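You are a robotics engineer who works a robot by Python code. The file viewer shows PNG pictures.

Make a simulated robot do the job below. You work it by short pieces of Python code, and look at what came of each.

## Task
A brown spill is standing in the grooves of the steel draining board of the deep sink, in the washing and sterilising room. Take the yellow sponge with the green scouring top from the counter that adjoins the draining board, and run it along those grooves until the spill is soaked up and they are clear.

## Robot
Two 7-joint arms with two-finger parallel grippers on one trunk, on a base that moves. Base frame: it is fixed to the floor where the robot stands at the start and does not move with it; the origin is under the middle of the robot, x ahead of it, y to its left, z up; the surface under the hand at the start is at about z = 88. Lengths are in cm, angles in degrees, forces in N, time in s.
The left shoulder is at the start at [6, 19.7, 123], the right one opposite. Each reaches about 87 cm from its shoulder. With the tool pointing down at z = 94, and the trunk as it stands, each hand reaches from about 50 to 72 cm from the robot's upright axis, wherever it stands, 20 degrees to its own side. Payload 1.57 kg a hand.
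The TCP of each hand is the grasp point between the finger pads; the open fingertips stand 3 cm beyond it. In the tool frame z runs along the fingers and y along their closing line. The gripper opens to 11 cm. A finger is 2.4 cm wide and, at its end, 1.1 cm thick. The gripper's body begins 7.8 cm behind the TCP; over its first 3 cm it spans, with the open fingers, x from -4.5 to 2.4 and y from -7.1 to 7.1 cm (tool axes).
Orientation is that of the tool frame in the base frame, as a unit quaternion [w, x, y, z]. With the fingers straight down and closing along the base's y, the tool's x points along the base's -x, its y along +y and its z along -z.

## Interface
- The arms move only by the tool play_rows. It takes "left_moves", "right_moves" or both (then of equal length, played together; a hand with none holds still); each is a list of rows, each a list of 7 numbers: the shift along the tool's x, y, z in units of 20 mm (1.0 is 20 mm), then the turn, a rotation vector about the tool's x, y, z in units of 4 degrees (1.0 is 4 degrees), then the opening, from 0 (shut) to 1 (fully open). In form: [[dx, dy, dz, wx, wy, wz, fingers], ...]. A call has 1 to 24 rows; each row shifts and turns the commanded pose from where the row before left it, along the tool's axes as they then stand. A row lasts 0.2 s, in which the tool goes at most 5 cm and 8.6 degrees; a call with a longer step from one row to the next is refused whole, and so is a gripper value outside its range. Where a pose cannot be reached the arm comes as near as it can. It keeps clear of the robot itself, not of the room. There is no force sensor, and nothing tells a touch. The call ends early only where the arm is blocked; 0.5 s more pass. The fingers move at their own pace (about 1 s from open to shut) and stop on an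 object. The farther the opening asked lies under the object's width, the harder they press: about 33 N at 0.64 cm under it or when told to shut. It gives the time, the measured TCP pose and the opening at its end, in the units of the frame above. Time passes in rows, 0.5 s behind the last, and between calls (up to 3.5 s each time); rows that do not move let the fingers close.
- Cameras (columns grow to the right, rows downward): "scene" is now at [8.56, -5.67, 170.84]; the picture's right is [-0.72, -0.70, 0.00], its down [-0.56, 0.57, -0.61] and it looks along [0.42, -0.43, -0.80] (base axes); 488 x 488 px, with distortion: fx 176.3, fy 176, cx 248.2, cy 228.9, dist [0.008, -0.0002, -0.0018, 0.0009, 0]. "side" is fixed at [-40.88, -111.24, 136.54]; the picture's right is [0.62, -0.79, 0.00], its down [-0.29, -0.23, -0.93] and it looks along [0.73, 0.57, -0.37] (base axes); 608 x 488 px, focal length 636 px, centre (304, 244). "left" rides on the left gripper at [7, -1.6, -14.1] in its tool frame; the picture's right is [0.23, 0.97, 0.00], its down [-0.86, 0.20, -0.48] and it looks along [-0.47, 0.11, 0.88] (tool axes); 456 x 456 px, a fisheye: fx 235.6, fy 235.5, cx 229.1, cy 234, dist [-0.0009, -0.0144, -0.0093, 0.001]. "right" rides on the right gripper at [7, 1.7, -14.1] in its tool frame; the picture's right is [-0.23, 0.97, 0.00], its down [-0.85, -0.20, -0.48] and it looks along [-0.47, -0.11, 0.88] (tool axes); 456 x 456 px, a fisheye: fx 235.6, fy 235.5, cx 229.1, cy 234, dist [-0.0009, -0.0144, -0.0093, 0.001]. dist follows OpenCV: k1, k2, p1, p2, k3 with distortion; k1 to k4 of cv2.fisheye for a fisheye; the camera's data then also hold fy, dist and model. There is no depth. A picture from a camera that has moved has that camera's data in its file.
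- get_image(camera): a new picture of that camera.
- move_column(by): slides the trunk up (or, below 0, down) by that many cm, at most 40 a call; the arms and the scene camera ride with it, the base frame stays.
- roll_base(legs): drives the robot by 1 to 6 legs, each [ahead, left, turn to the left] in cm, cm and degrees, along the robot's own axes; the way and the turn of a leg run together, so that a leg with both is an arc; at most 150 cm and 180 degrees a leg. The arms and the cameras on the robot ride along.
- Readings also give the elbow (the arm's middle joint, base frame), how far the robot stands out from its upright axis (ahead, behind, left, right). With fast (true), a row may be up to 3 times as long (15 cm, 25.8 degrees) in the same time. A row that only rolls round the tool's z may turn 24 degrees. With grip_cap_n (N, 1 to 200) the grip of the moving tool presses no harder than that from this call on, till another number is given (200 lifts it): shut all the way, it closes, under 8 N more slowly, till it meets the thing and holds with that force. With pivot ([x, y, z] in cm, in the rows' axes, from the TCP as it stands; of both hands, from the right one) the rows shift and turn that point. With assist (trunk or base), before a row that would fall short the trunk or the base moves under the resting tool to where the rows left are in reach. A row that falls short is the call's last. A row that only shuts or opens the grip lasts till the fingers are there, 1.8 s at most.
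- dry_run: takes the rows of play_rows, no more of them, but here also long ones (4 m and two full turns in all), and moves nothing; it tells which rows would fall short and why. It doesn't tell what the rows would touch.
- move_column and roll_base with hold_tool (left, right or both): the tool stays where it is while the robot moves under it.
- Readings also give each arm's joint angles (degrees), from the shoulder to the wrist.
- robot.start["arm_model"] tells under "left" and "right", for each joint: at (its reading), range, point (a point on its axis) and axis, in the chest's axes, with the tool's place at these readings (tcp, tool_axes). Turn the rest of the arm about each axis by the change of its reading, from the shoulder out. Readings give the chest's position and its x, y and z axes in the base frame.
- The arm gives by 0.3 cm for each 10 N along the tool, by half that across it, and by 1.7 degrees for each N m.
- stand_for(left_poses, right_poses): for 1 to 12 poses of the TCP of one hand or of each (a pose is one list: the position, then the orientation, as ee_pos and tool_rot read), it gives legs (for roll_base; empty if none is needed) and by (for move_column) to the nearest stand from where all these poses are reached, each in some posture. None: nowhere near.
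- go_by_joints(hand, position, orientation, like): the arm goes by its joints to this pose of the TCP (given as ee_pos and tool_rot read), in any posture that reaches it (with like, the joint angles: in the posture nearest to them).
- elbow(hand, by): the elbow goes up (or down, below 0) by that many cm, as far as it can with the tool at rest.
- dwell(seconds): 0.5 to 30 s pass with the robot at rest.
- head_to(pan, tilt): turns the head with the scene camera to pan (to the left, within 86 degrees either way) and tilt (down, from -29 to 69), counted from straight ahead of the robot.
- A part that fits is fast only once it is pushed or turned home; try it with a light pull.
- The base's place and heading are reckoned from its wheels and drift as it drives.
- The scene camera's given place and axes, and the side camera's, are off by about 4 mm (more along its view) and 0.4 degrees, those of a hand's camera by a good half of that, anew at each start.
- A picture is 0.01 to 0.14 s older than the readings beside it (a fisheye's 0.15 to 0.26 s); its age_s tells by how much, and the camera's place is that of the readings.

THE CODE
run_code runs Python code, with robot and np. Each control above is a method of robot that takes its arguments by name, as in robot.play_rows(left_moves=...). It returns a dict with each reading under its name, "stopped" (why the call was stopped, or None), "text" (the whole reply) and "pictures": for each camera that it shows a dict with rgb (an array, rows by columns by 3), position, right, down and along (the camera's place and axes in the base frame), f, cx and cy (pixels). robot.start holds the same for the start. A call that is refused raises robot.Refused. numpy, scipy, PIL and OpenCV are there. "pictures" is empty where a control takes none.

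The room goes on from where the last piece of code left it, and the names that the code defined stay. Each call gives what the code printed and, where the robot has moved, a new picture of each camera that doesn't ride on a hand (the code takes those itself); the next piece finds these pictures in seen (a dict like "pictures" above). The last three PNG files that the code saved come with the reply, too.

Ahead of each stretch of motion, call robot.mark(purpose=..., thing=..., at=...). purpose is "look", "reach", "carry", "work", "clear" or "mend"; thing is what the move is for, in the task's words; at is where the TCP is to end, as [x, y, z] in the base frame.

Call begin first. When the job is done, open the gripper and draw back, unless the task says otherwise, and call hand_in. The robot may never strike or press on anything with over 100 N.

Request:
begin()

```text
The code runs in /workdir/runs/start0.
time: 0.0
left_ee_pos: [44.67, -6.12, 114.35]
left_tool_rot: [0.0, 0.0, 1.0, 0.002]
left_finger_gap: 11.0
left_joint angles: [-25.7, 26.4, 10.7, 90.0, -5.3, 64.1, 37.6]
left_elbow: [21.13, 11.68, 149.37]
right_ee_pos: [34.75, -43.79, 117.68]
right_tool_rot: [-0.001, 0.0, 1.0, 0.001]
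right_finger_gap: 11.03
right_joint angles: [44.6, 8.3, 5.0, 109.0, -0.8, 62.7, -39.3]
right_elbow: [11.85, -25.15, 153.16]
trunk travel left (down, up): [-72.5, 26.5]
robot x, y, heading: [-0.05, 0.12, -0.0]
stands out: [49.9, 31.8, 29.4, 50.9]
chest position: [0.18, -0.29, 122.86]
chest axes: [[1.0, 0.0, -0.0017], [0.0, 1.0, 0.0016], [0.0017, -0.0016, 1.0]]
head pan, tilt: [-45.7, 52.6]
at 0 s; pictures: scene, side
```

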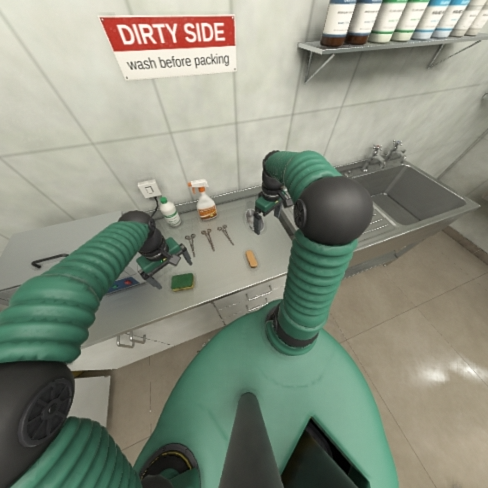

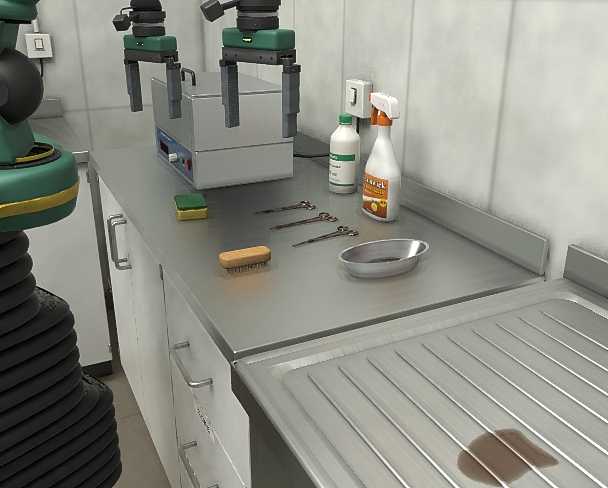

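```python
import cv2, json
from PIL import Image
print(robot.start.keys())
for k,v in robot.start.items():
    if k not in('pictures','text'): print(k, v)
for c,p in robot.start['pictures'].items():
    print(c,{k:v for k,v in p.items() if k!='rgb'})
def save(p,name,scale=2,crop=None):
    im=p['rgb'] if isinstance(p,dict) else p
    if crop: im=im[crop[1]:crop[3],crop[0]:crop[2]]
    im=cv2.resize(np.asarray(im).astype(np.uint8),None,fx=scale,fy=scale,interpolation=cv2.INTER_CUBIC)
    Image.fromarray(im).save(name)
P0=robot.start['pictures']
save(P0['scene'],'scene.png',2.5)
save(P0['side'],'side.png',2)
```

```text
dict_keys(['stopped', 'text', 'time', 'left_ee_pos', 'left_tool_rot', 'left_finger_gap', 'left_joint angles', 'left_elbow', 'right_ee_pos', 'right_tool_rot', 'right_finger_gap', 'right_joint angles', 'right_elbow', 'trunk travel left (down, up)', 'robot x, y, heading', 'stands out', 'chest position', 'chest axes', 'head pan, tilt', 'pictures', 'arm_model'])
stopped None
time 0.0
left_ee_pos [44.67, -6.12, 114.35]
left_tool_rot [0.0, 0.0, 1.0, 0.002]
left_finger_gap 11.0
left_joint angles [-25.7, 26.4, 10.7, 90.0, -5.3, 64.1, 37.6]
left_elbow [21.13, 11.68, 149.37]
right_ee_pos [34.75, -43.79, 117.68]
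right_tool_rot [-0.001, 0.0, 1.0, 0.001]
right_finger_gap 11.03
right_joint angles [44.6, 8.3, 5.0, 109.0, -0.8, 62.7, -39.3]
right_elbow [11.85, -25.15, 153.16]
trunk travel left (down, up) [-72.5, 26.5]
robot x, y, heading [-0.05, 0.12, -0.0]
stands out [49.9, 31.8, 29.4, 50.9]
chest position [0.18, -0.29, 122.86]
chest axes [[1.0, 0.0, -0.0017], [0.0, 1.0, 0.0016], [0.0017, -0.0016, 1.0]]
head pan, tilt [-45.7, 52.6]
arm_model {'left': {'at': [-25.72, 26.37, 10.7, 89.98, -5.26, 64.08, 37.62], 'range': [[-129.0, 129.0], [-18.0, 155.0], [-147.0, 147.0], [2.0, 147.0], [-164.0, 164.0], [-115.0, 115.0], [-172.0, 172.0]], 'point': [[5.8, 19.9, -9.93], [5.78, 19.92, 0.07], [9.5, 18.14, 8.43], [20.7, 12.02, 26.39], [29.18, 5.9, 25.28], [44.19, -5.67, 16.15], [44.21, -5.69, 9.15]], 'axis': [[-0.0017, 0.0016, 1.0], [0.4339, 0.901, -0.0007], [-0.3986, 0.1913, -0.897], [0.5764, 0.813, -0.0828], [-0.7135, 0.5501, 0.4339], [0.6105, 0.792, -0.0002], [-0.0027, 0.0023, 1.0]], 'slides': [False, False, False, False, False, False, False], 'tcp': [44.25, -5.73, -8.15], 'tool_axes': [[-1.0, 0.0001, -0.0027], [0.0001, 1.0, -0.0023], [0.0027, -0.0023, -1.0]]}, 'right': {'at': [44.62, 8.31, 4.99, 108.97, -0.81, 62.7, -39.32], 'range': [[-129.0, 129.0], [-18.0, 155.0], [-147.0, 147.0], [2.0, 147.0], [-164.0, 164.0], [-115.0, 115.0], [-172.0, 172.0]], 'point': [[5.8, -19.54, -9.86], [5.78, -19.52, 0.14], [6.73, -20.45, 9.36], [11.63, -24.86, 30.38], [19.67, -31.51, 29.03], [34.16, -43.37, 19.44], [34.18, -43.39, 12.44]], 'axis': [[0.0017, -0.0016, -1.0], [0.7024, 0.7118, 0.0001], [0.1012, -0.0999, 0.9898], [0.6384, 0.7696, 0.0125], [0.6887, -0.5639, -0.4557], [0.6335, 0.7738, -0.0002], [0.0025, -0.0023, -1.0]], 'slides': [False, False, False, False, False, False, False], 'tcp': [34.22, -43.43,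 -4.86], 'tool_axes': [[-1.0, -0.0002, -0.0025], [-0.0002, 1.0, -0.0023], [0.0025, -0.0023, -1.0]]}}
scene {'position': array([  8.56,  -5.67, 170.84]), 'right': array([-7.157e-01, -6.984e-01,  1.000e-04]), 'down': array([-0.5557,  0.5695, -0.6057]), 'along': array([ 0.4229, -0.4336, -0.7957]), 'f': 176.3, 'cx': 248.2, 'cy': 228.9, 'fy': 176.0, 'dist': array([ 0.008 , -0.0002, -0.0018,  0.0009,  0.    ]), 'model': 'radial', 'age_s': 0.025}
right {'position': array([ 27.59, -42.33, 131.7 ]), 'right': array([0.2264, 0.974 , 0.0021]), 'down': array([ 0.8552, -0.1999,  0.4782]), 'along': array([ 0.4661, -0.1065, -0.8783]), 'f': 235.6, 'cx': 229.1, 'cy': 234.0, 'fy': 235.5, 'dist': array([-0.0009, -0.0144, -0.0093,  0.001 ]), 'model': 'fisheye', 'age_s': 0.177}
left {'position': array([ 37.59,  -7.75, 128.74]), 'right': array([-2.274e-01,  9.738e-01,  1.000e-04]), 'down': array([0.8551, 0.1997, 0.4785]), 'along': array([ 0.4659,  0.1089, -0.8781]), 'f': 235.6, 'cx': 229.1, 'cy': 234.0, 'fy': 235.5, 'dist': array([-0.0009, -0.0144, -0.0093,  0.001 ]), 'model': 'fisheye', 'age_s': 0.221}
side {'position': array([ -40.88, -111.24,  136.54]), 'right': array([ 0.6152, -0.7884,  0.    ]), 'down': array([-0.2922, -0.228 , -0.9288]), 'along': array([ 0.7322,  0.5714, -0.3707]), 'f': 635.9, 'cx': 304.0, 'cy': 244.0, 'age_s': 0.039}
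at 0 s; pictures: scene.png, side.png
```

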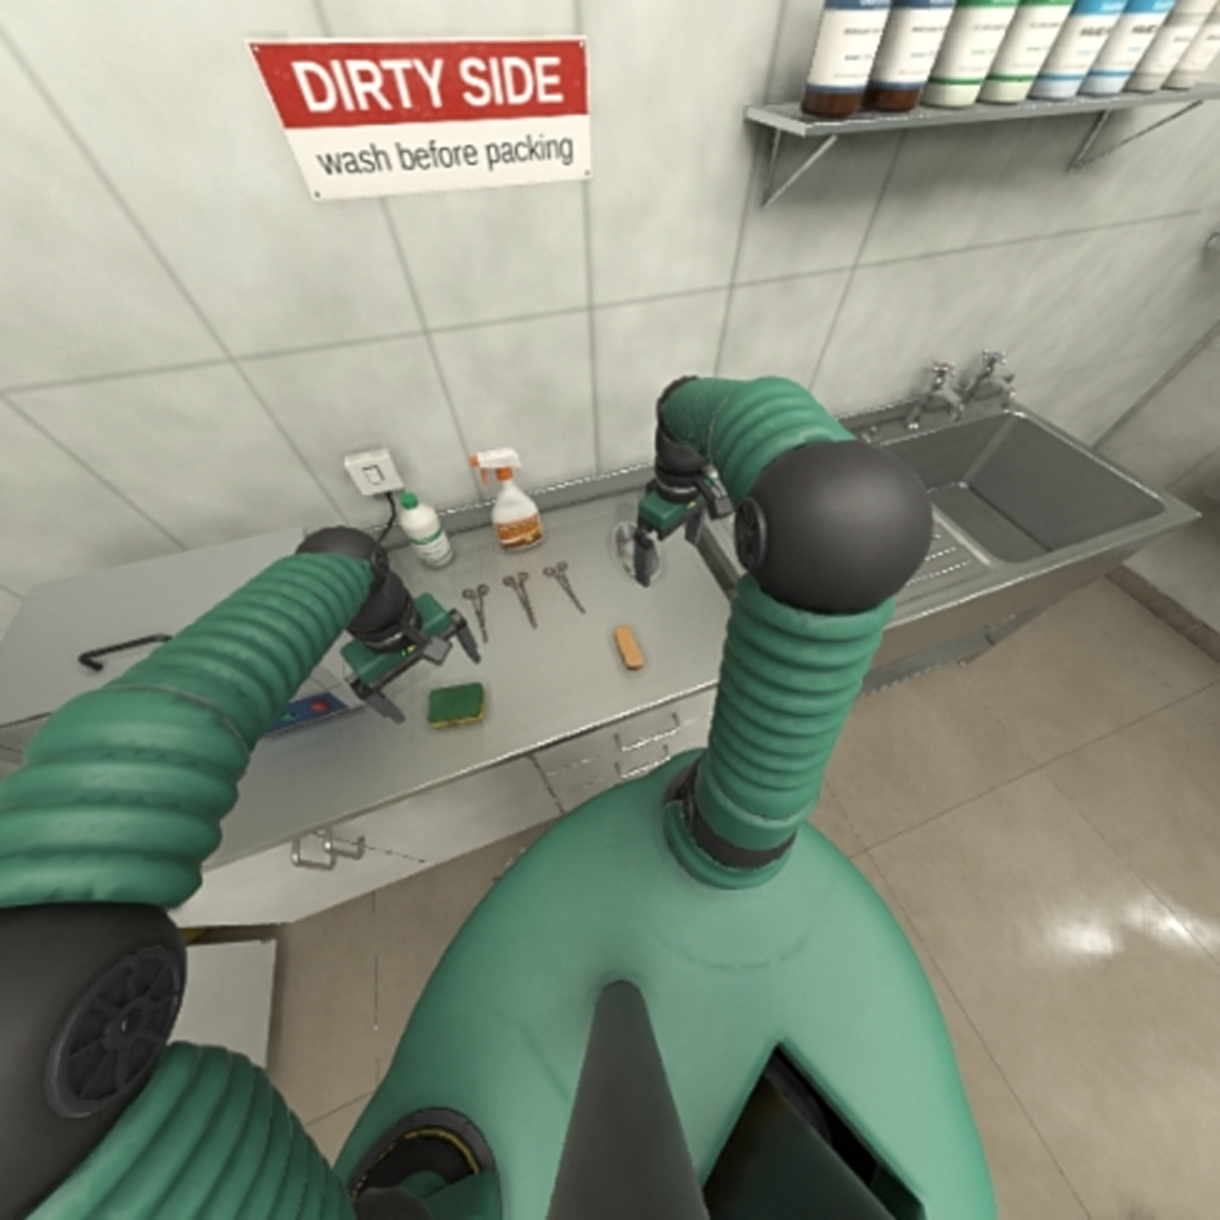

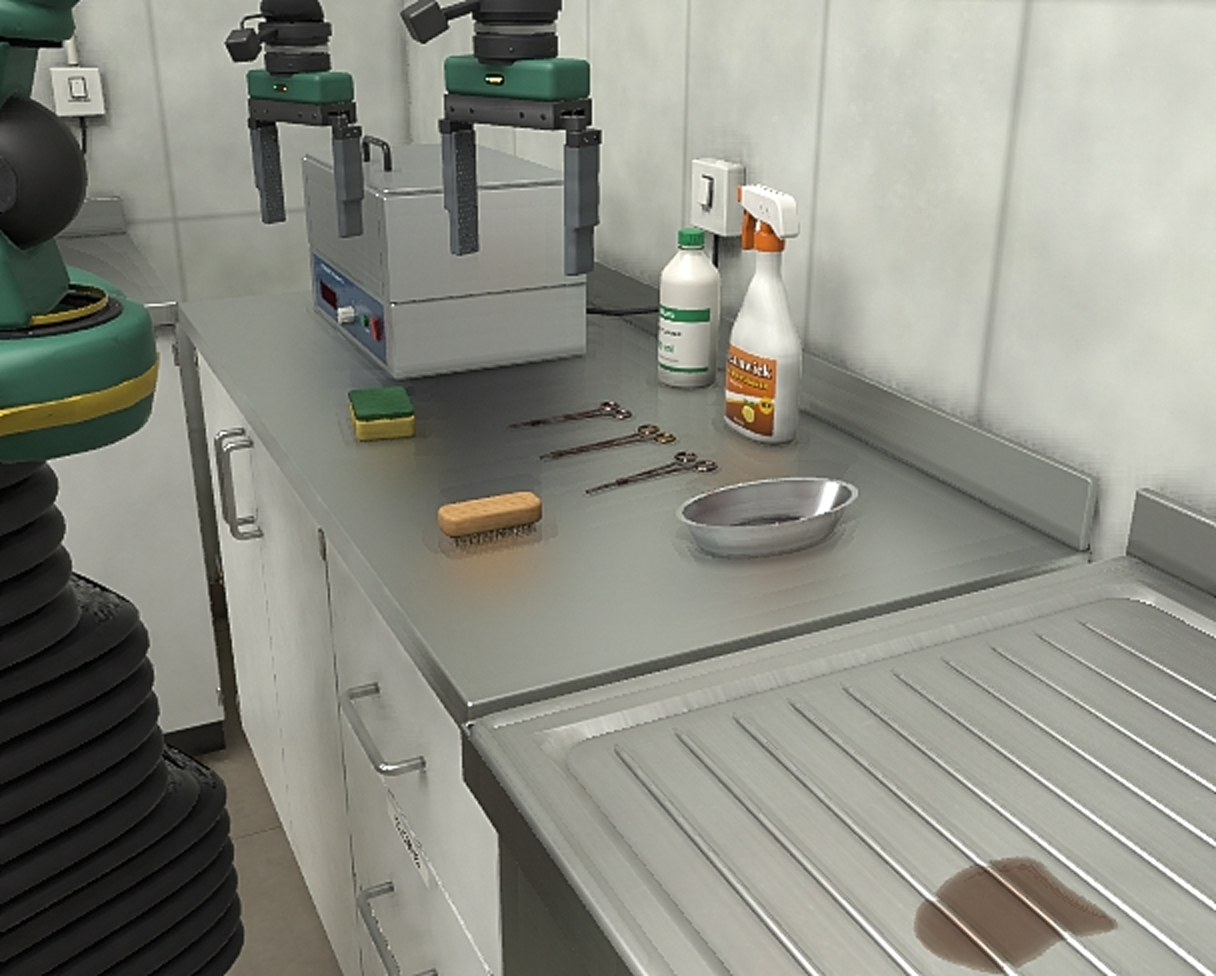

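```python
save(P0['left'],'left.png',2.5)
save(P0['right'],'right.png',2.5)
from scipy.spatial.transform import Rotation as Rot
def ray(p,u,v):
    x=(u-p['cx'])/p['f']; y=(v-p['cy'])/p.get('fy',p['f'])
    m=p.get('model')
    if m=='fisheye':
        K=np.array([[p['f'],0,p['cx']],[0,p['fy'],p['cy']],[0,0,1]])
        td=np.hypot(x,y); k=p['dist']; t=td
        for _ in range(30):
            f=t*(1+k[0]*t**2+k[1]*t**4+k[2]*t**6+k[3]*t**8)-td
            df=1+3*k[0]*t**2+5*k[1]*t**4+7*k[2]*t**6+9*k[3]*t**8
            t-=f/df
        d=np.array([np.sin(t)*x/td,np.sin(t)*y/td,np.cos(t)]) if td>1e-9 else np.array([0,0,1.])
    elif m=='radial':
        K=np.array([[p['f'],0,p['cx']],[0,p['fy'],p['cy']],[0,0,1]])
        x,y=cv2.undistortPoints(np.array([[[u,v]]],float),K,np.array(p['dist']))[0,0]
        d=np.array([x,y,1.])
    else: d=np.array([x,y,1.])
    w=d[0]*np.array(p['right'])+d[1]*np.array(p['down'])+d[2]*np.array(p['along'])
    return np.array(p['position'],float),w/np.linalg.norm(w)
def onz(p,u,v,z):
    o,d=ray(p,u,v); return o+d*(z-o[2])/d[2]
def proj(p,X):
    X=np.atleast_2d(np.array(X,float))-np.array(p['position'])
    c=np.stack([X@np.array(p['right']),X@np.array(p['down']),X@np.array(p['along'])],1)
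    m=p.get('model')
    if m=='fisheye':
        r=np.hypot(c[:,0],c[:,1]); t=np.arctan2(r,c[:,2]); k=p['dist']
        td=t*(1+k[0]*t**2+k[1]*t**4+k[2]*t**6+k[3]*t**8)
        x=c[:,0]/np.maximum(r,1e-9)*td; y=c[:,1]/np.maximum(r,1e-9)*td
    else:
        x=c[:,0]/c[:,2]; y=c[:,1]/c[:,2]
        if m=='radial':
            k=p['dist']; r2=x*x+y*y; f=1+k[0]*r2+k[1]*r2**2+k[4]*r2**3
            x,y=x*f+2*k[2]*x*y+k[3]*(r2+2*x*x), y*f+k[2]*(r2+2*y*y)+2*k[3]*x*y
    return np.stack([p['cx']+p['f']*x,p['cy']+p.get('fy',p['f'])*y],1)
def tri(*obs):
    A=np.zeros((3,3));b=np.zeros(3);rs=[]
    for p,u,v in obs:
        o,d=ray(p,u,v); M=np.eye(3)-np.outer(d,d); A+=M; b+=M@o; rs.append((o,M))
    X=np.linalg.solve(A,b)
    return X,[float(np.linalg.norm(M@(X-o))) for o,M in rs]
def ortho(p,z,xr,yr,ppc=10):
    # picture: up=+x, left=+y
    xs=np.arange(xr[1],xr[0],-1/ppc); ys=np.arange(yr[1],yr[0],-1/ppc)
    XX,YY=np.meshgrid(xs,ys,indexing='ij')
    pts=np.stack([XX.ravel(),YY.ravel(),np.full(XX.size,z)],1)
    uv=proj(p,pts).astype(np.float32)
    im=cv2.remap(np.asarray(p['rgb']).astype(np.uint8),uv[:,0].reshape(XX.shape),uv[:,1].reshape(XX.shape),cv2.INTER_CUBIC)
    return im
def grid(im,xr,yr,ppc,step=5):
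    im=im.copy()
    for x in np.arange(np.ceil(xr[0]/step)*step,xr[1],step):
        r=int((xr[1]-x)*ppc); cv2.line(im,(0,r),(12,r),(255,0,0),1); cv2.putText(im,f'{x:g}',(14,r+4),0,0.4,(255,0,0),1)
        for y in np.arange(np.ceil(yr[0]/step)*step,yr[1],step):
            cv2.circle(im,(int((yr[1]-y)*ppc),r),1,(255,0,0),-1)
    for y in np.arange(np.ceil(yr[0]/step)*step,yr[1],step):
        c=int((yr[1]-y)*ppc); cv2.line(im,(c,0),(c,12),(255,0,0),1); cv2.putText(im,f'{y:g}',(c-10,24),0,0.4,(255,0,0),1)
    return im
xr=(-40,90);yr=(-130,30)
Image.fromarray(grid(ortho(P0['side'],88,xr,yr,8),xr,yr,8,10)).save('o.png')
```

```text
at 0 s; pictures: left.png, right.png, o.png
```

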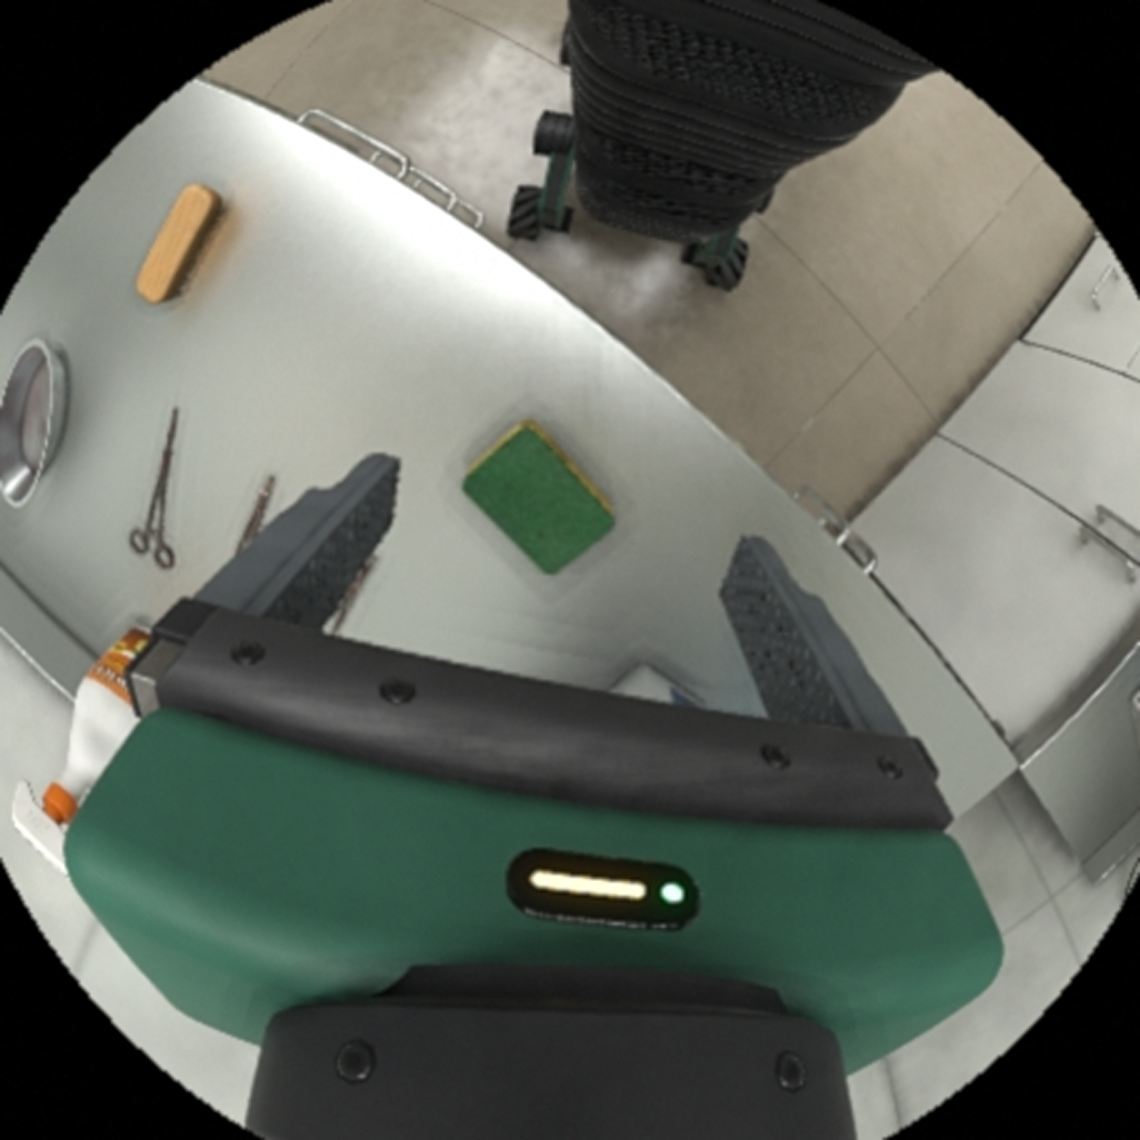

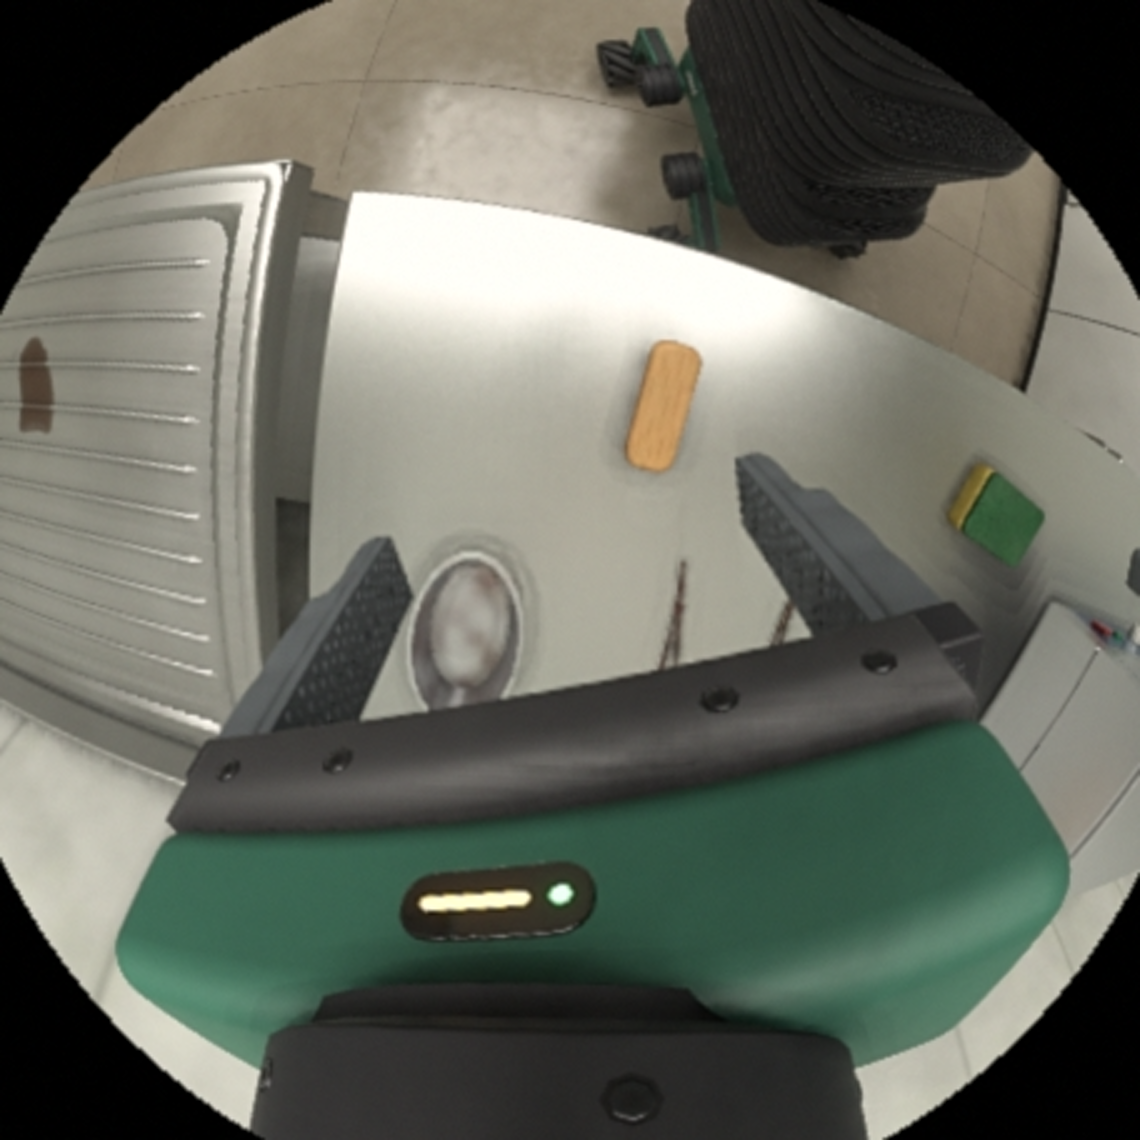

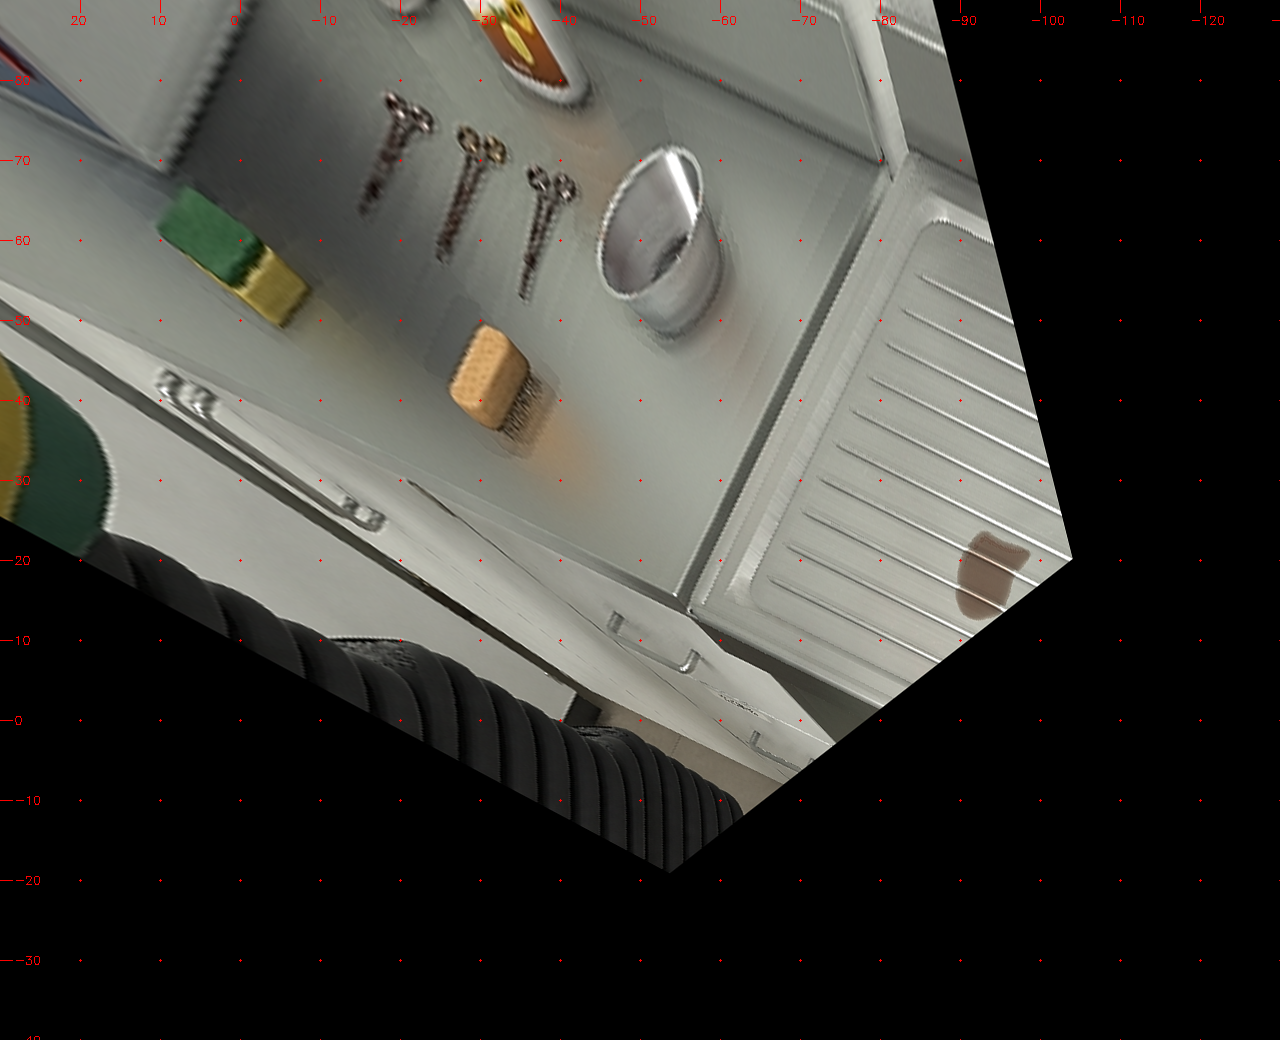

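```python
def zoom(p,crop,scale,step=10):
    im=np.asarray(p['rgb']).astype(np.uint8)
    x0,y0,x1,y1=crop
    im=cv2.resize(im[y0:y1,x0:x1],None,fx=scale,fy=scale,interpolation=cv2.INTER_CUBIC).copy()
    for u in range(int(np.ceil(x0/step)*step),x1,step):
        c=int((u-x0+0.5)*scale); cv2.line(im,(c,0),(c,8),(255,0,0),1); cv2.putText(im,str(u),(c-12,20),0,0.4,(255,0,0),1)
        for v in range(int(np.ceil(y0/step)*step),y1,step):
            cv2.circle(im,(c,int((v-y0+0.5)*scale)),1,(255,0,0),-1)
    for v in range(int(np.ceil(y0/step)*step),y1,step):
        r=int((v-y0+0.5)*scale); cv2.line(im,(0,r),(8,r),(255,0,0),1); cv2.putText(im,str(v),(10,r+4),0,0.4,(255,0,0),1)
    return im
a=zoom(P0['left'],(176,160,256,240),7)
b=zoom(P0['side'],(152,168,232,248),7)
c=zoom(P0['right'],(360,165,440,245),7)
d=zoom(P0['scene'],(142,242,222,322),7)
Image.fromarray(np.vstack([np.hstack([a,b]),np.hstack([c,d])])).save('z.png')
Image.fromarray(zoom(P0['right'],(0,50,160,310),5)).save('z2.png')
Image.fromarray(zoom(P0['side'],(220,260,608,488),3.5,20)).save('z3.png')
```

```text
at 0 s; pictures: z.png, z2.png, z3.png
```

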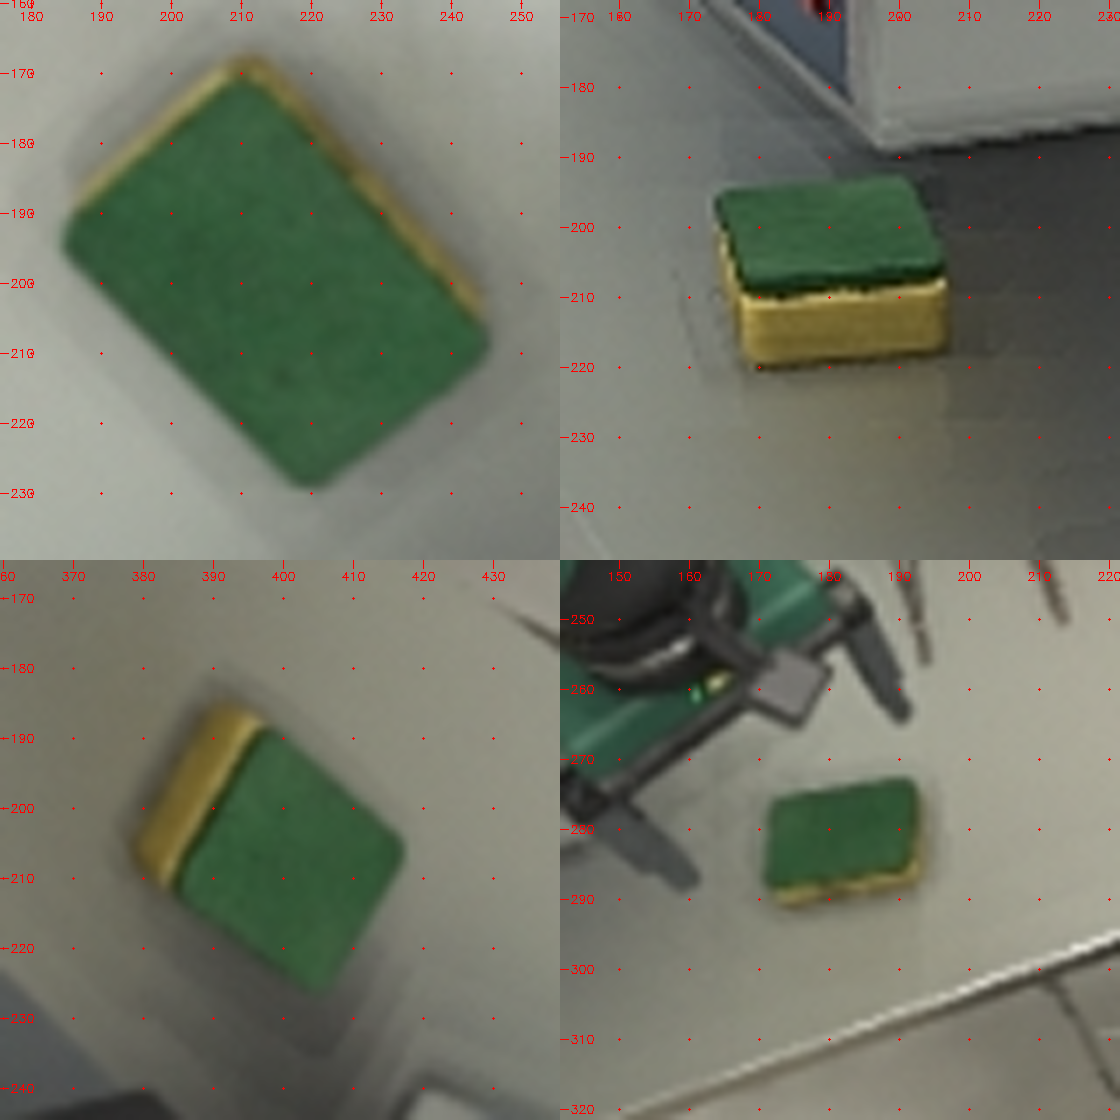

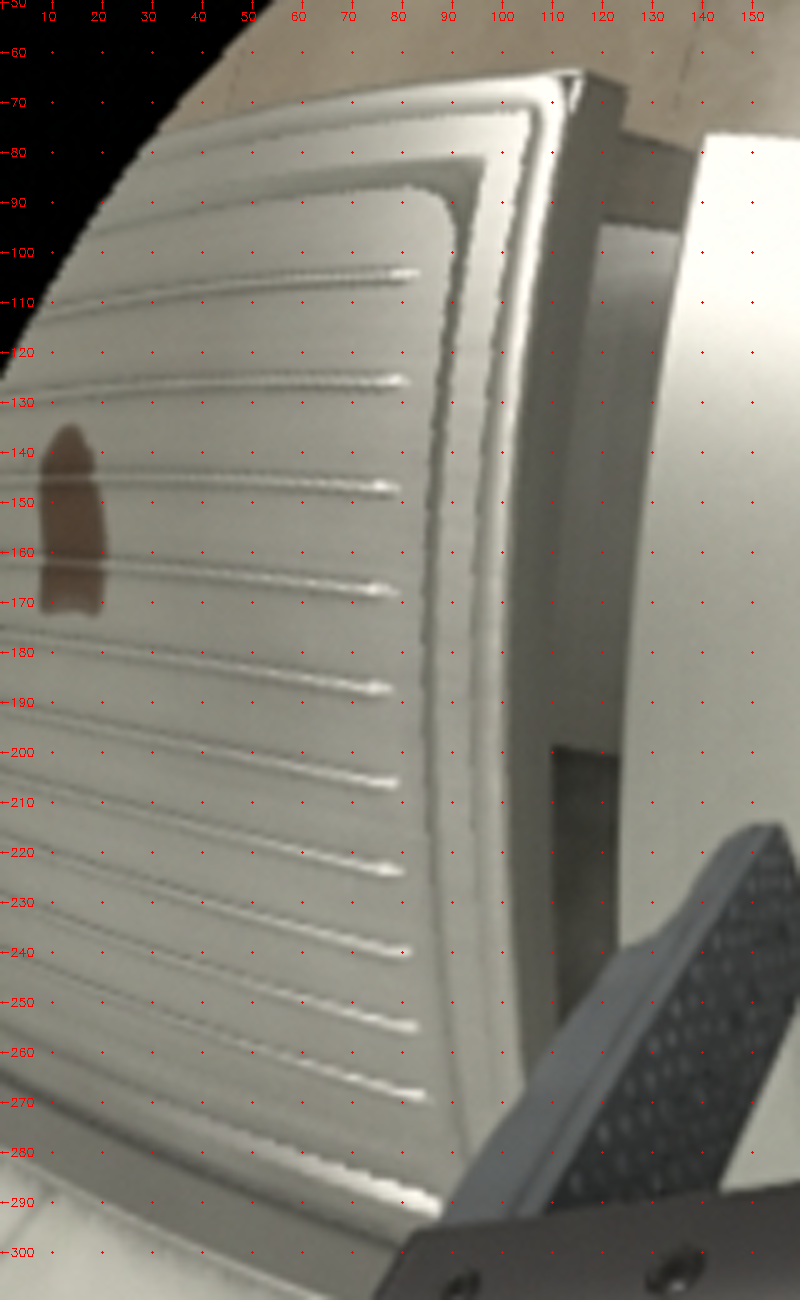

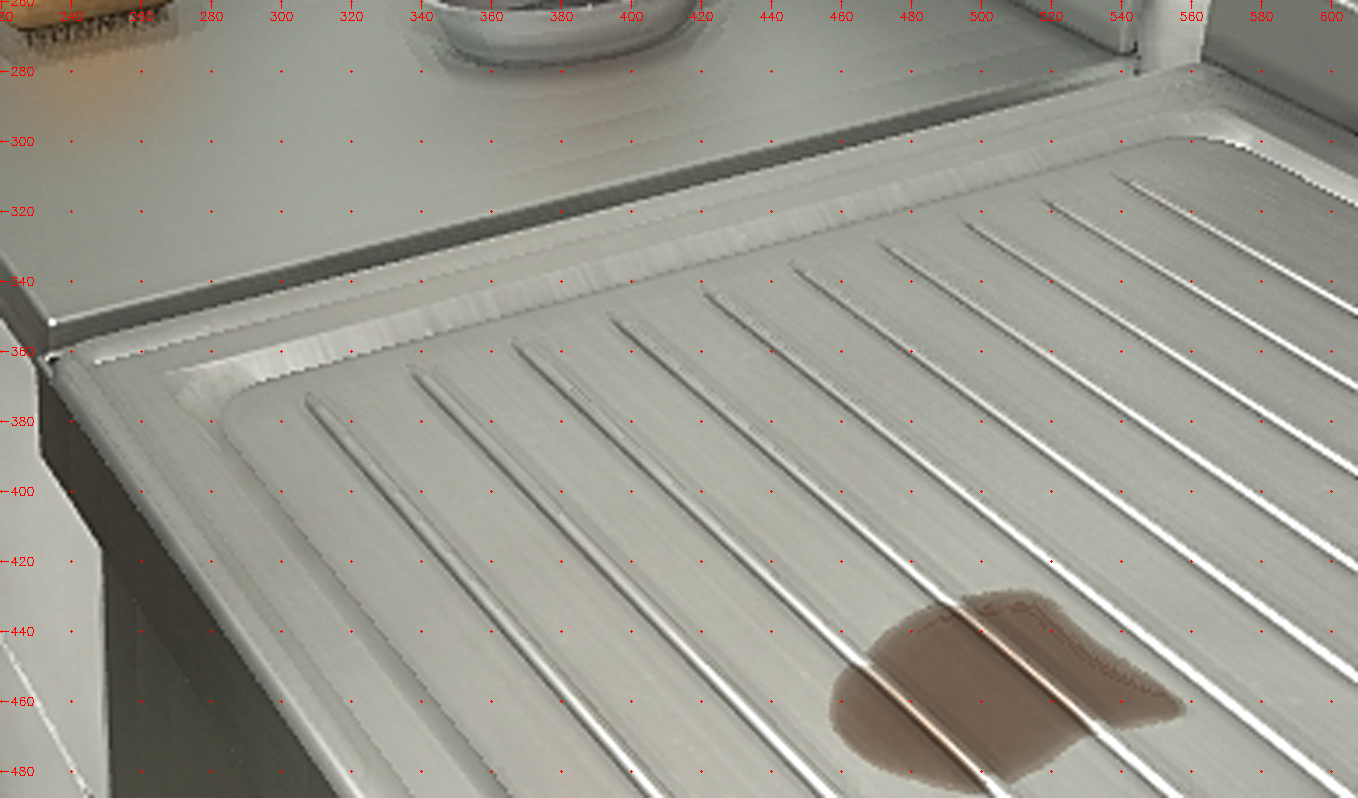

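```python
np.set_printoptions(precision=2,suppress=True)
L,Rr,S,C=P0['left'],P0['right'],P0['side'],P0['scene']
# sponge top corners (sharp-corner estimates)
cs={'nearR':[(L,210.3,169.5),(S,177.3,207.8),(Rr,397.5,187.8),(C,192.5,285.3)],
'farR':[(L,183,193.5),(S,206.8,205.3),(Rr,384.5,211.5),(C,192.5,272.3)],
'farL':[(L,219.3,231),(S,200.8,192.5),(Rr,405.3,227.5),(C,171.3,275.8)],
'nearL':[(L,247,209),(S,173,194.8),(Rr,418.3,205.3),(C,170.3,288.5)]}
SP={}
for k,o in cs.items():
    X,e=tri(*o); SP[k]=X; print(k,X,np.array(e), 'L only z91.5',onz(L,o[0][1],o[0][2],91.5))
print('bottom',tri((S,178.3,220),(Rr,391.5,183),(L,211,166.5)), tri((S,206.8,217.8),(Rr,378,206)))
ribS=[(307,372.5),(337.5,365),(366.5,357.5),(394,350),(420.5,342.5),(446,335.5),(470.5,329),(494.5,322.5),(517.5,316.5),(539,310)]
ribR=[(83.5,104),(81.5,125.7),(80,147),(79.3,168),(79,187.3),(79.8,206.3),(80.5,223.7),(82,240),(83.5,255),(85.5,269)]
RB=[]
for s,r in zip(ribS,ribR):
    X,e=tri((S,*s),(Rr,*r)); RB.append(X); print(X,np.array(e))
print('counter corner',tri((S,234.5,352),(Rr,140.5,76.3)))
print('board corner',tri((S,234,362),(Rr,115.5,64)))
print('spill pts',tri((S,558,462),(Rr,7.5,172)),tri((S,466,450),(Rr,18.5,145.5)),tri((S,493,432),(Rr,20.7,163)),tri((S,504,484),(Rr,7.5,145)),tri((S,532,469),(Rr,7.7,161.5)))
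```

```text
nearR [46.26 -8.59 91.8 ] [0.26 0.7  0.92 0.52] L only z91.5 [46.55 -8.75 91.5 ]
farR [ 51.34 -12.26  91.86] [0.15 0.56 0.84 0.55] L only z91.5 [ 51.56 -12.44  91.5 ]
farL [56.98 -4.6  91.83] [0.4  0.76 1.04 0.84] L only z91.5 [57.15 -4.98 91.5 ]
nearL [51.75 -0.97 91.92] [0.36 0.74 0.97 0.69] L only z91.5 [51.91 -1.26 91.5 ]
bottom (array([46.1 , -8.92, 89.35]), [0.5538696485836253, 0.6700536562551763, 0.43328146976606513]) (array([ 49.99, -13.79,  90.19]), [0.3788840882687882, 0.3788840882687791])
[ 15.53 -67.96  90.11] [0.2 0.2]
[ 19.61 -69.9   89.96] [0.14 0.14]
[ 23.61 -71.87  89.9 ] [0.1 0.1]
[ 27.64 -73.82  89.89] [0.09 0.09]
[ 31.51 -75.8   89.97] [0.01 0.01]
[ 35.55 -77.75  89.95] [0.01 0.01]
[ 39.43 -79.77  89.99] [0.02 0.02]
[ 43.43 -81.79  89.99] [0.07 0.07]
[ 47.36 -83.83  90.01] [0.08 0.08]
[ 51.33 -85.75  90.1 ] [0.09 0.09]
counter corner (array([ 14.98, -55.52,  88.77]), [0.32622789202559926, 0.3262278920255972])
board corner (array([ 10.95, -59.16,  90.52]), [0.16098001837167072, 0.16098001837166787])
spill pts (array([ 18.55, -99.26,  90.04]), [0.1493840569627303, 0.14938405696274742]) (array([ 14.53, -90.78,  89.99]), [0.28795408846692944, 0.2879540884669388]) (array([ 19.04, -91.87,  90.06]), [0.17518400430000633, 0.1751840043000246]) (array([ 11.98, -95.96,  89.94]), [0.14462004152383226, 0.1446200415238113]) (array([ 16.01, -97.52,  90.02]), [0.29819558674630026, 0.2981955867463194])
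at 0 s; pictures: none, as the robot has not moved
```

```python
RB=np.array(RB); d=np.polyfit(RB[:,0],RB[:,1],1)[0]; th=np.degrees(np.arctan(d)); print('th',th)
U=np.array([np.cos(np.radians(th)),np.sin(np.radians(th)),0]);V=np.array([-U[1],U[0],0])
def uv(X): X=np.array(X); return np.array([X@U,X@V,X[2]])
def xy(u,v,z): return u*U+v*V+np.array([0,0,z])
print([uv(r) for r in RB])
for n,(p,a,b) in dict(wR=(L,525/2.5,212/2.5),wL=(L,732/2.5,264/2.5),rearR=(Rr,618/2.5,62/2.5),frontR=(Rr,665/2.5,235/2.5)).items():
    X=onz(p,a,b,6); print(n,X,uv(X))
def ortho_uv(p,z,ur,vr,ppc=10):
    us=np.arange(ur[1],ur[0],-1/ppc); vs=np.arange(vr[1],vr[0],-1/ppc)
    UU,VV=np.meshgrid(us,vs,indexing='ij')
    pts=UU.ravel()[:,None]*U+VV.ravel()[:,None]*V+np.array([0,0,z])
    q=proj(p,pts).astype(np.float32)
    return cv2.remap(np.asarray(p['rgb']).astype(np.uint8),q[:,0].reshape(UU.shape),q[:,1].reshape(UU.shape),cv2.INTER_CUBIC)
ur=(30,95);vr=(-125,-40)
a=grid(ortho_uv(S,90,ur,vr,9),ur,vr,9);b=grid(ortho_uv(Rr,90,ur,vr,9),ur,vr,9)
Image.fromarray(np.vstack([a,b])).save('o.png')
ur=(-40,110);vr=(-200,80)
a=grid(ortho_uv(C,90,ur,vr,4),ur,vr,4,10);b=grid(ortho_uv(C,0,ur,vr,4),ur,vr,4,10)
Image.fromarray(np.vstack([a,b])).save('o2.png')
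ur=(35,70);vr=(0,35)
Image.fromarray(np.vstack([np.hstack([grid(ortho_uv(p,91.7,ur,vr,16),ur,vr,16) for p in ps]) for ps in ((L,S),(Rr,C))])).save('o3.png')
```

```text
th -26.528236679430126
[array([ 44.25, -53.87,  90.11]), array([ 48.76, -53.78,  89.96]), array([ 53.22, -53.76,  89.9 ]), array([ 57.7 , -53.7 ,  89.89]), array([ 62.05, -53.74,  89.97]), array([ 66.53, -53.69,  89.95]), array([ 70.91, -53.76,  89.99]), array([ 75.38, -53.78,  89.99]), array([ 79.82, -53.85,  90.01]), array([ 84.23, -53.79,  90.1 ])]
wR [ 23.12 -20.81   6.  ] [29.98 -8.29  6.  ]
wL [22.95 22.09  6.  ] [10.67 30.01  6.  ]
rearR [-22.73 -20.82   6.  ] [-11.04 -28.78   6.  ]
frontR [ 19.34 -20.81   6.  ] [26.6  -9.98  6.  ]
at 0 s; pictures: o.png, o2.png, o3.png
```

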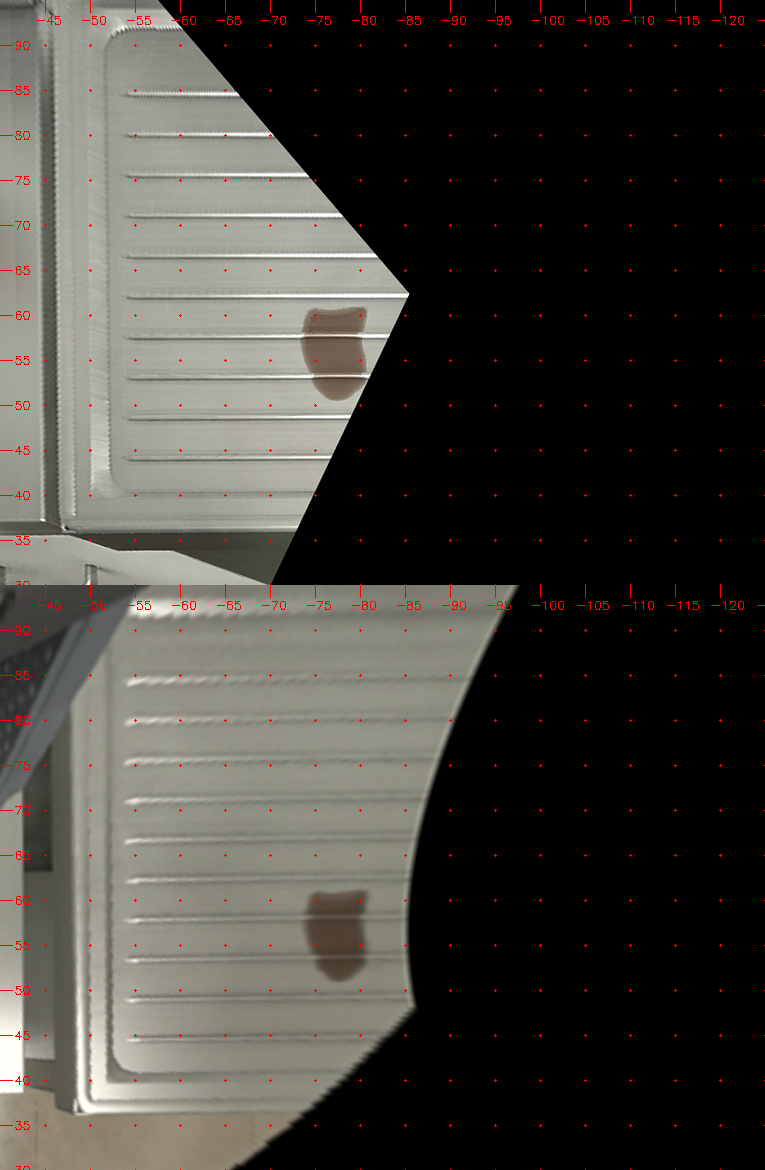

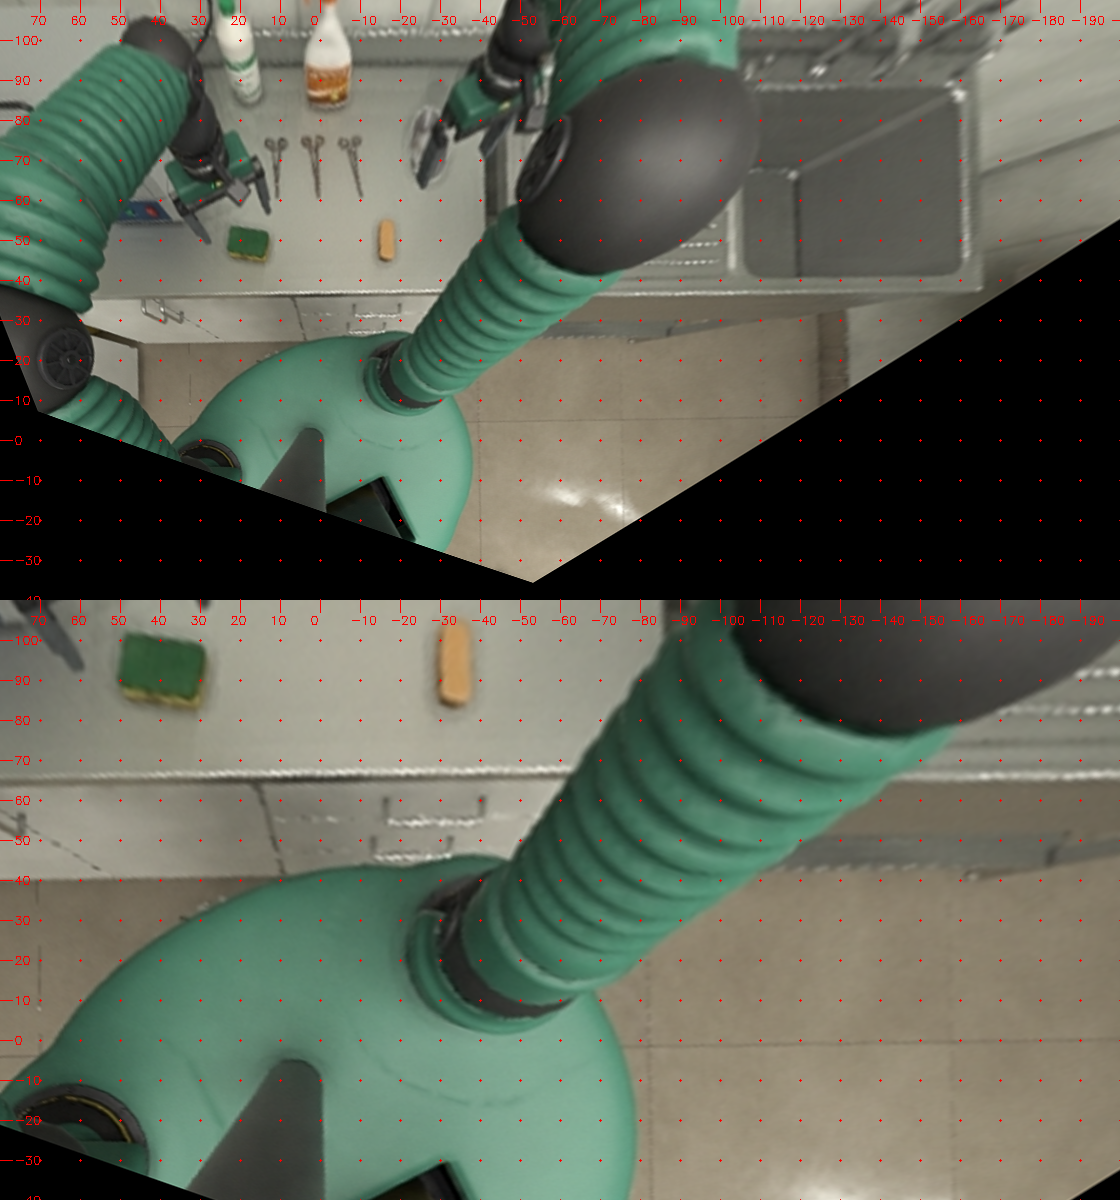

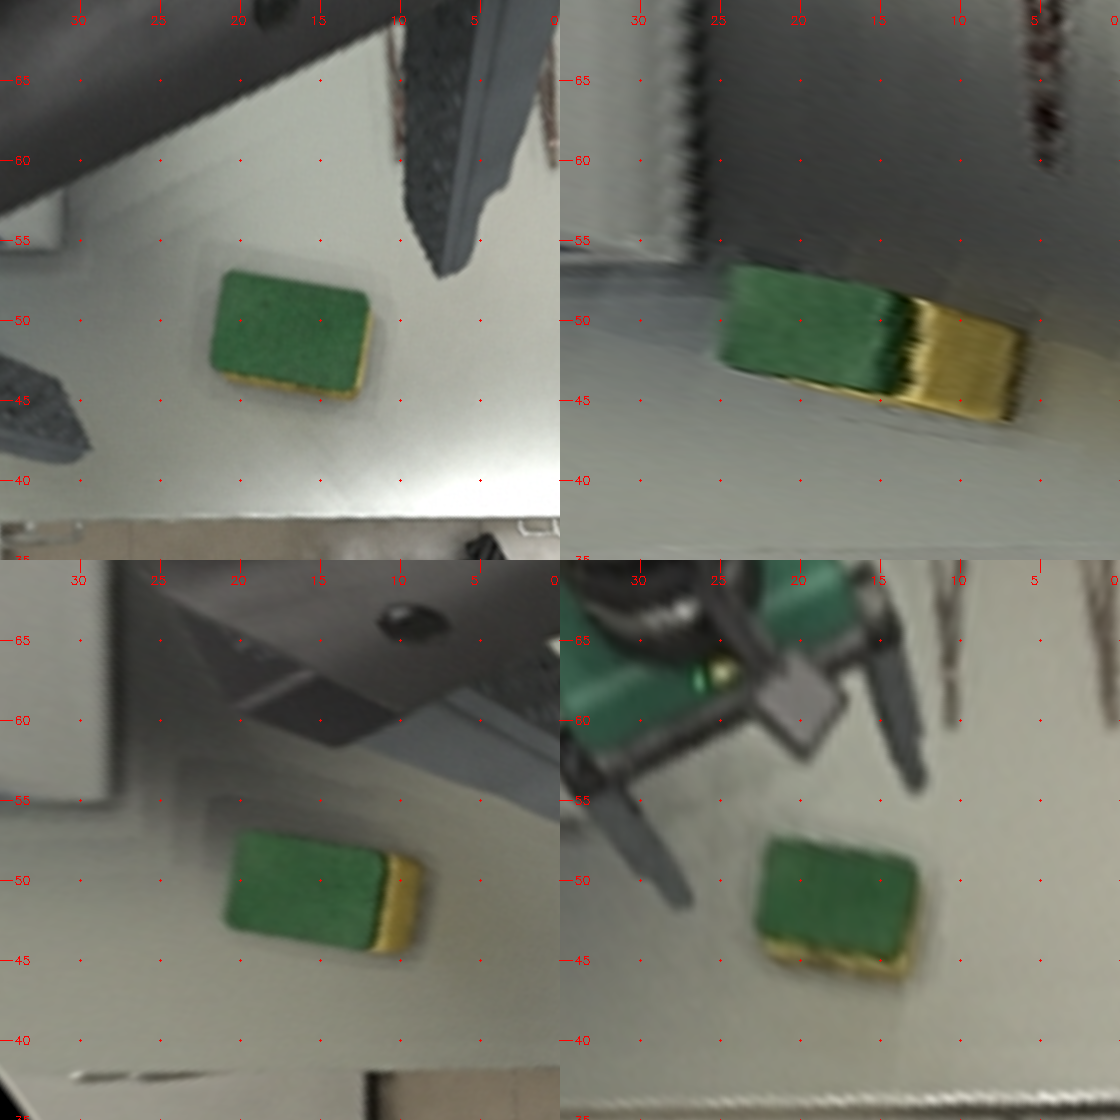

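```python
def q2R(q): return Rot.from_quat([q[1],q[2],q[3],q[0]])
def R2q(R): q=R.as_quat(); return [q[3],q[0],q[1],q[2]]
def down(yaw): return Rot.from_euler('z',yaw,degrees=True)*q2R([0,0,1,0])
cmd={'p':np.array(robot.start['left_ee_pos']),'R':q2R(robot.start['left_tool_rot']),'g':1.0}
def rows_from(poses,st=None):
    st=st or cmd; p,R=st['p'],st['R']; rows=[]
    for pn,Rn,g in poses:
        rows.append([*(R.inv().apply(np.array(pn)-p)/2),*(np.degrees((R.inv()*Rn).as_rotvec())/4),float(g)]); p,R=np.array(pn),Rn
    return [[float(x) for x in r] for r in rows]
def ease(n):
    t=np.arange(1,n+1)/n; return 0.5*(0.5-0.5*np.cos(np.pi*t))+0.5*t if n<=3 else 0.7*(0.5-0.5*np.cos(np.pi*t))+0.3*t
def seg(p0,R0,g0,p1,R1,g1,n):
    rv=(R0.inv()*R1).as_rotvec()
    return [(np.array(p0)+(np.array(p1)-np.array(p0))*s,R0*Rot.from_rotvec(rv*s),g0+(g1-g0)*s) for s in ease(n)]
def show(r):
    for k in('time','stopped','left_ee_pos','left_tool_rot','left_finger_gap','left_joint angles','right_ee_pos','robot x, y, heading','chest position'): print(k,r.get(k))
def play(poses,**kw):
    global last
    r=robot.play_rows(left_moves=rows_from(poses),**kw); last=r
    if r['stopped']: print('STOPPED',r['text'])
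    cmd['p'],cmd['R'],cmd['g']=np.array(poses[-1][0]),poses[-1][1],poses[-1][2]
    return r
pre=np.array([51.75,-6.8,100.0]); Rg=down(54.2)
ps=seg(cmd['p'],cmd['R'],1.0,pre,Rg,0.85,10)
print(robot.dry_run(left_moves=rows_from(ps+[(np.array([51.75,-6.8,92.8]),Rg,0.85)]))['text'])
robot.mark(purpose='reach',thing='yellow sponge',at=[51.75,-6.8,92.8])
r=play(ps); show(r)
L1=robot.get_image(camera='left')['pictures']['left']
save(L1,'l.png',2.5)
```

```text
every row is in reach
time 3.3
stopped None
left_ee_pos [51.75, -6.76, 100.08]
left_tool_rot [-0.002, -0.453, 0.891, 0.0]
left_finger_gap 9.4
left_joint angles [-28.0, 49.1, 3.2, 78.3, -2.8, 52.6, 85.7]
right_ee_pos [34.73, -43.76, 117.71]
robot x, y, heading [-0.05, 0.12, -0.0]
chest position [0.21, -0.3, 122.88]
at 3 s; pictures: scene, side, l.png
```

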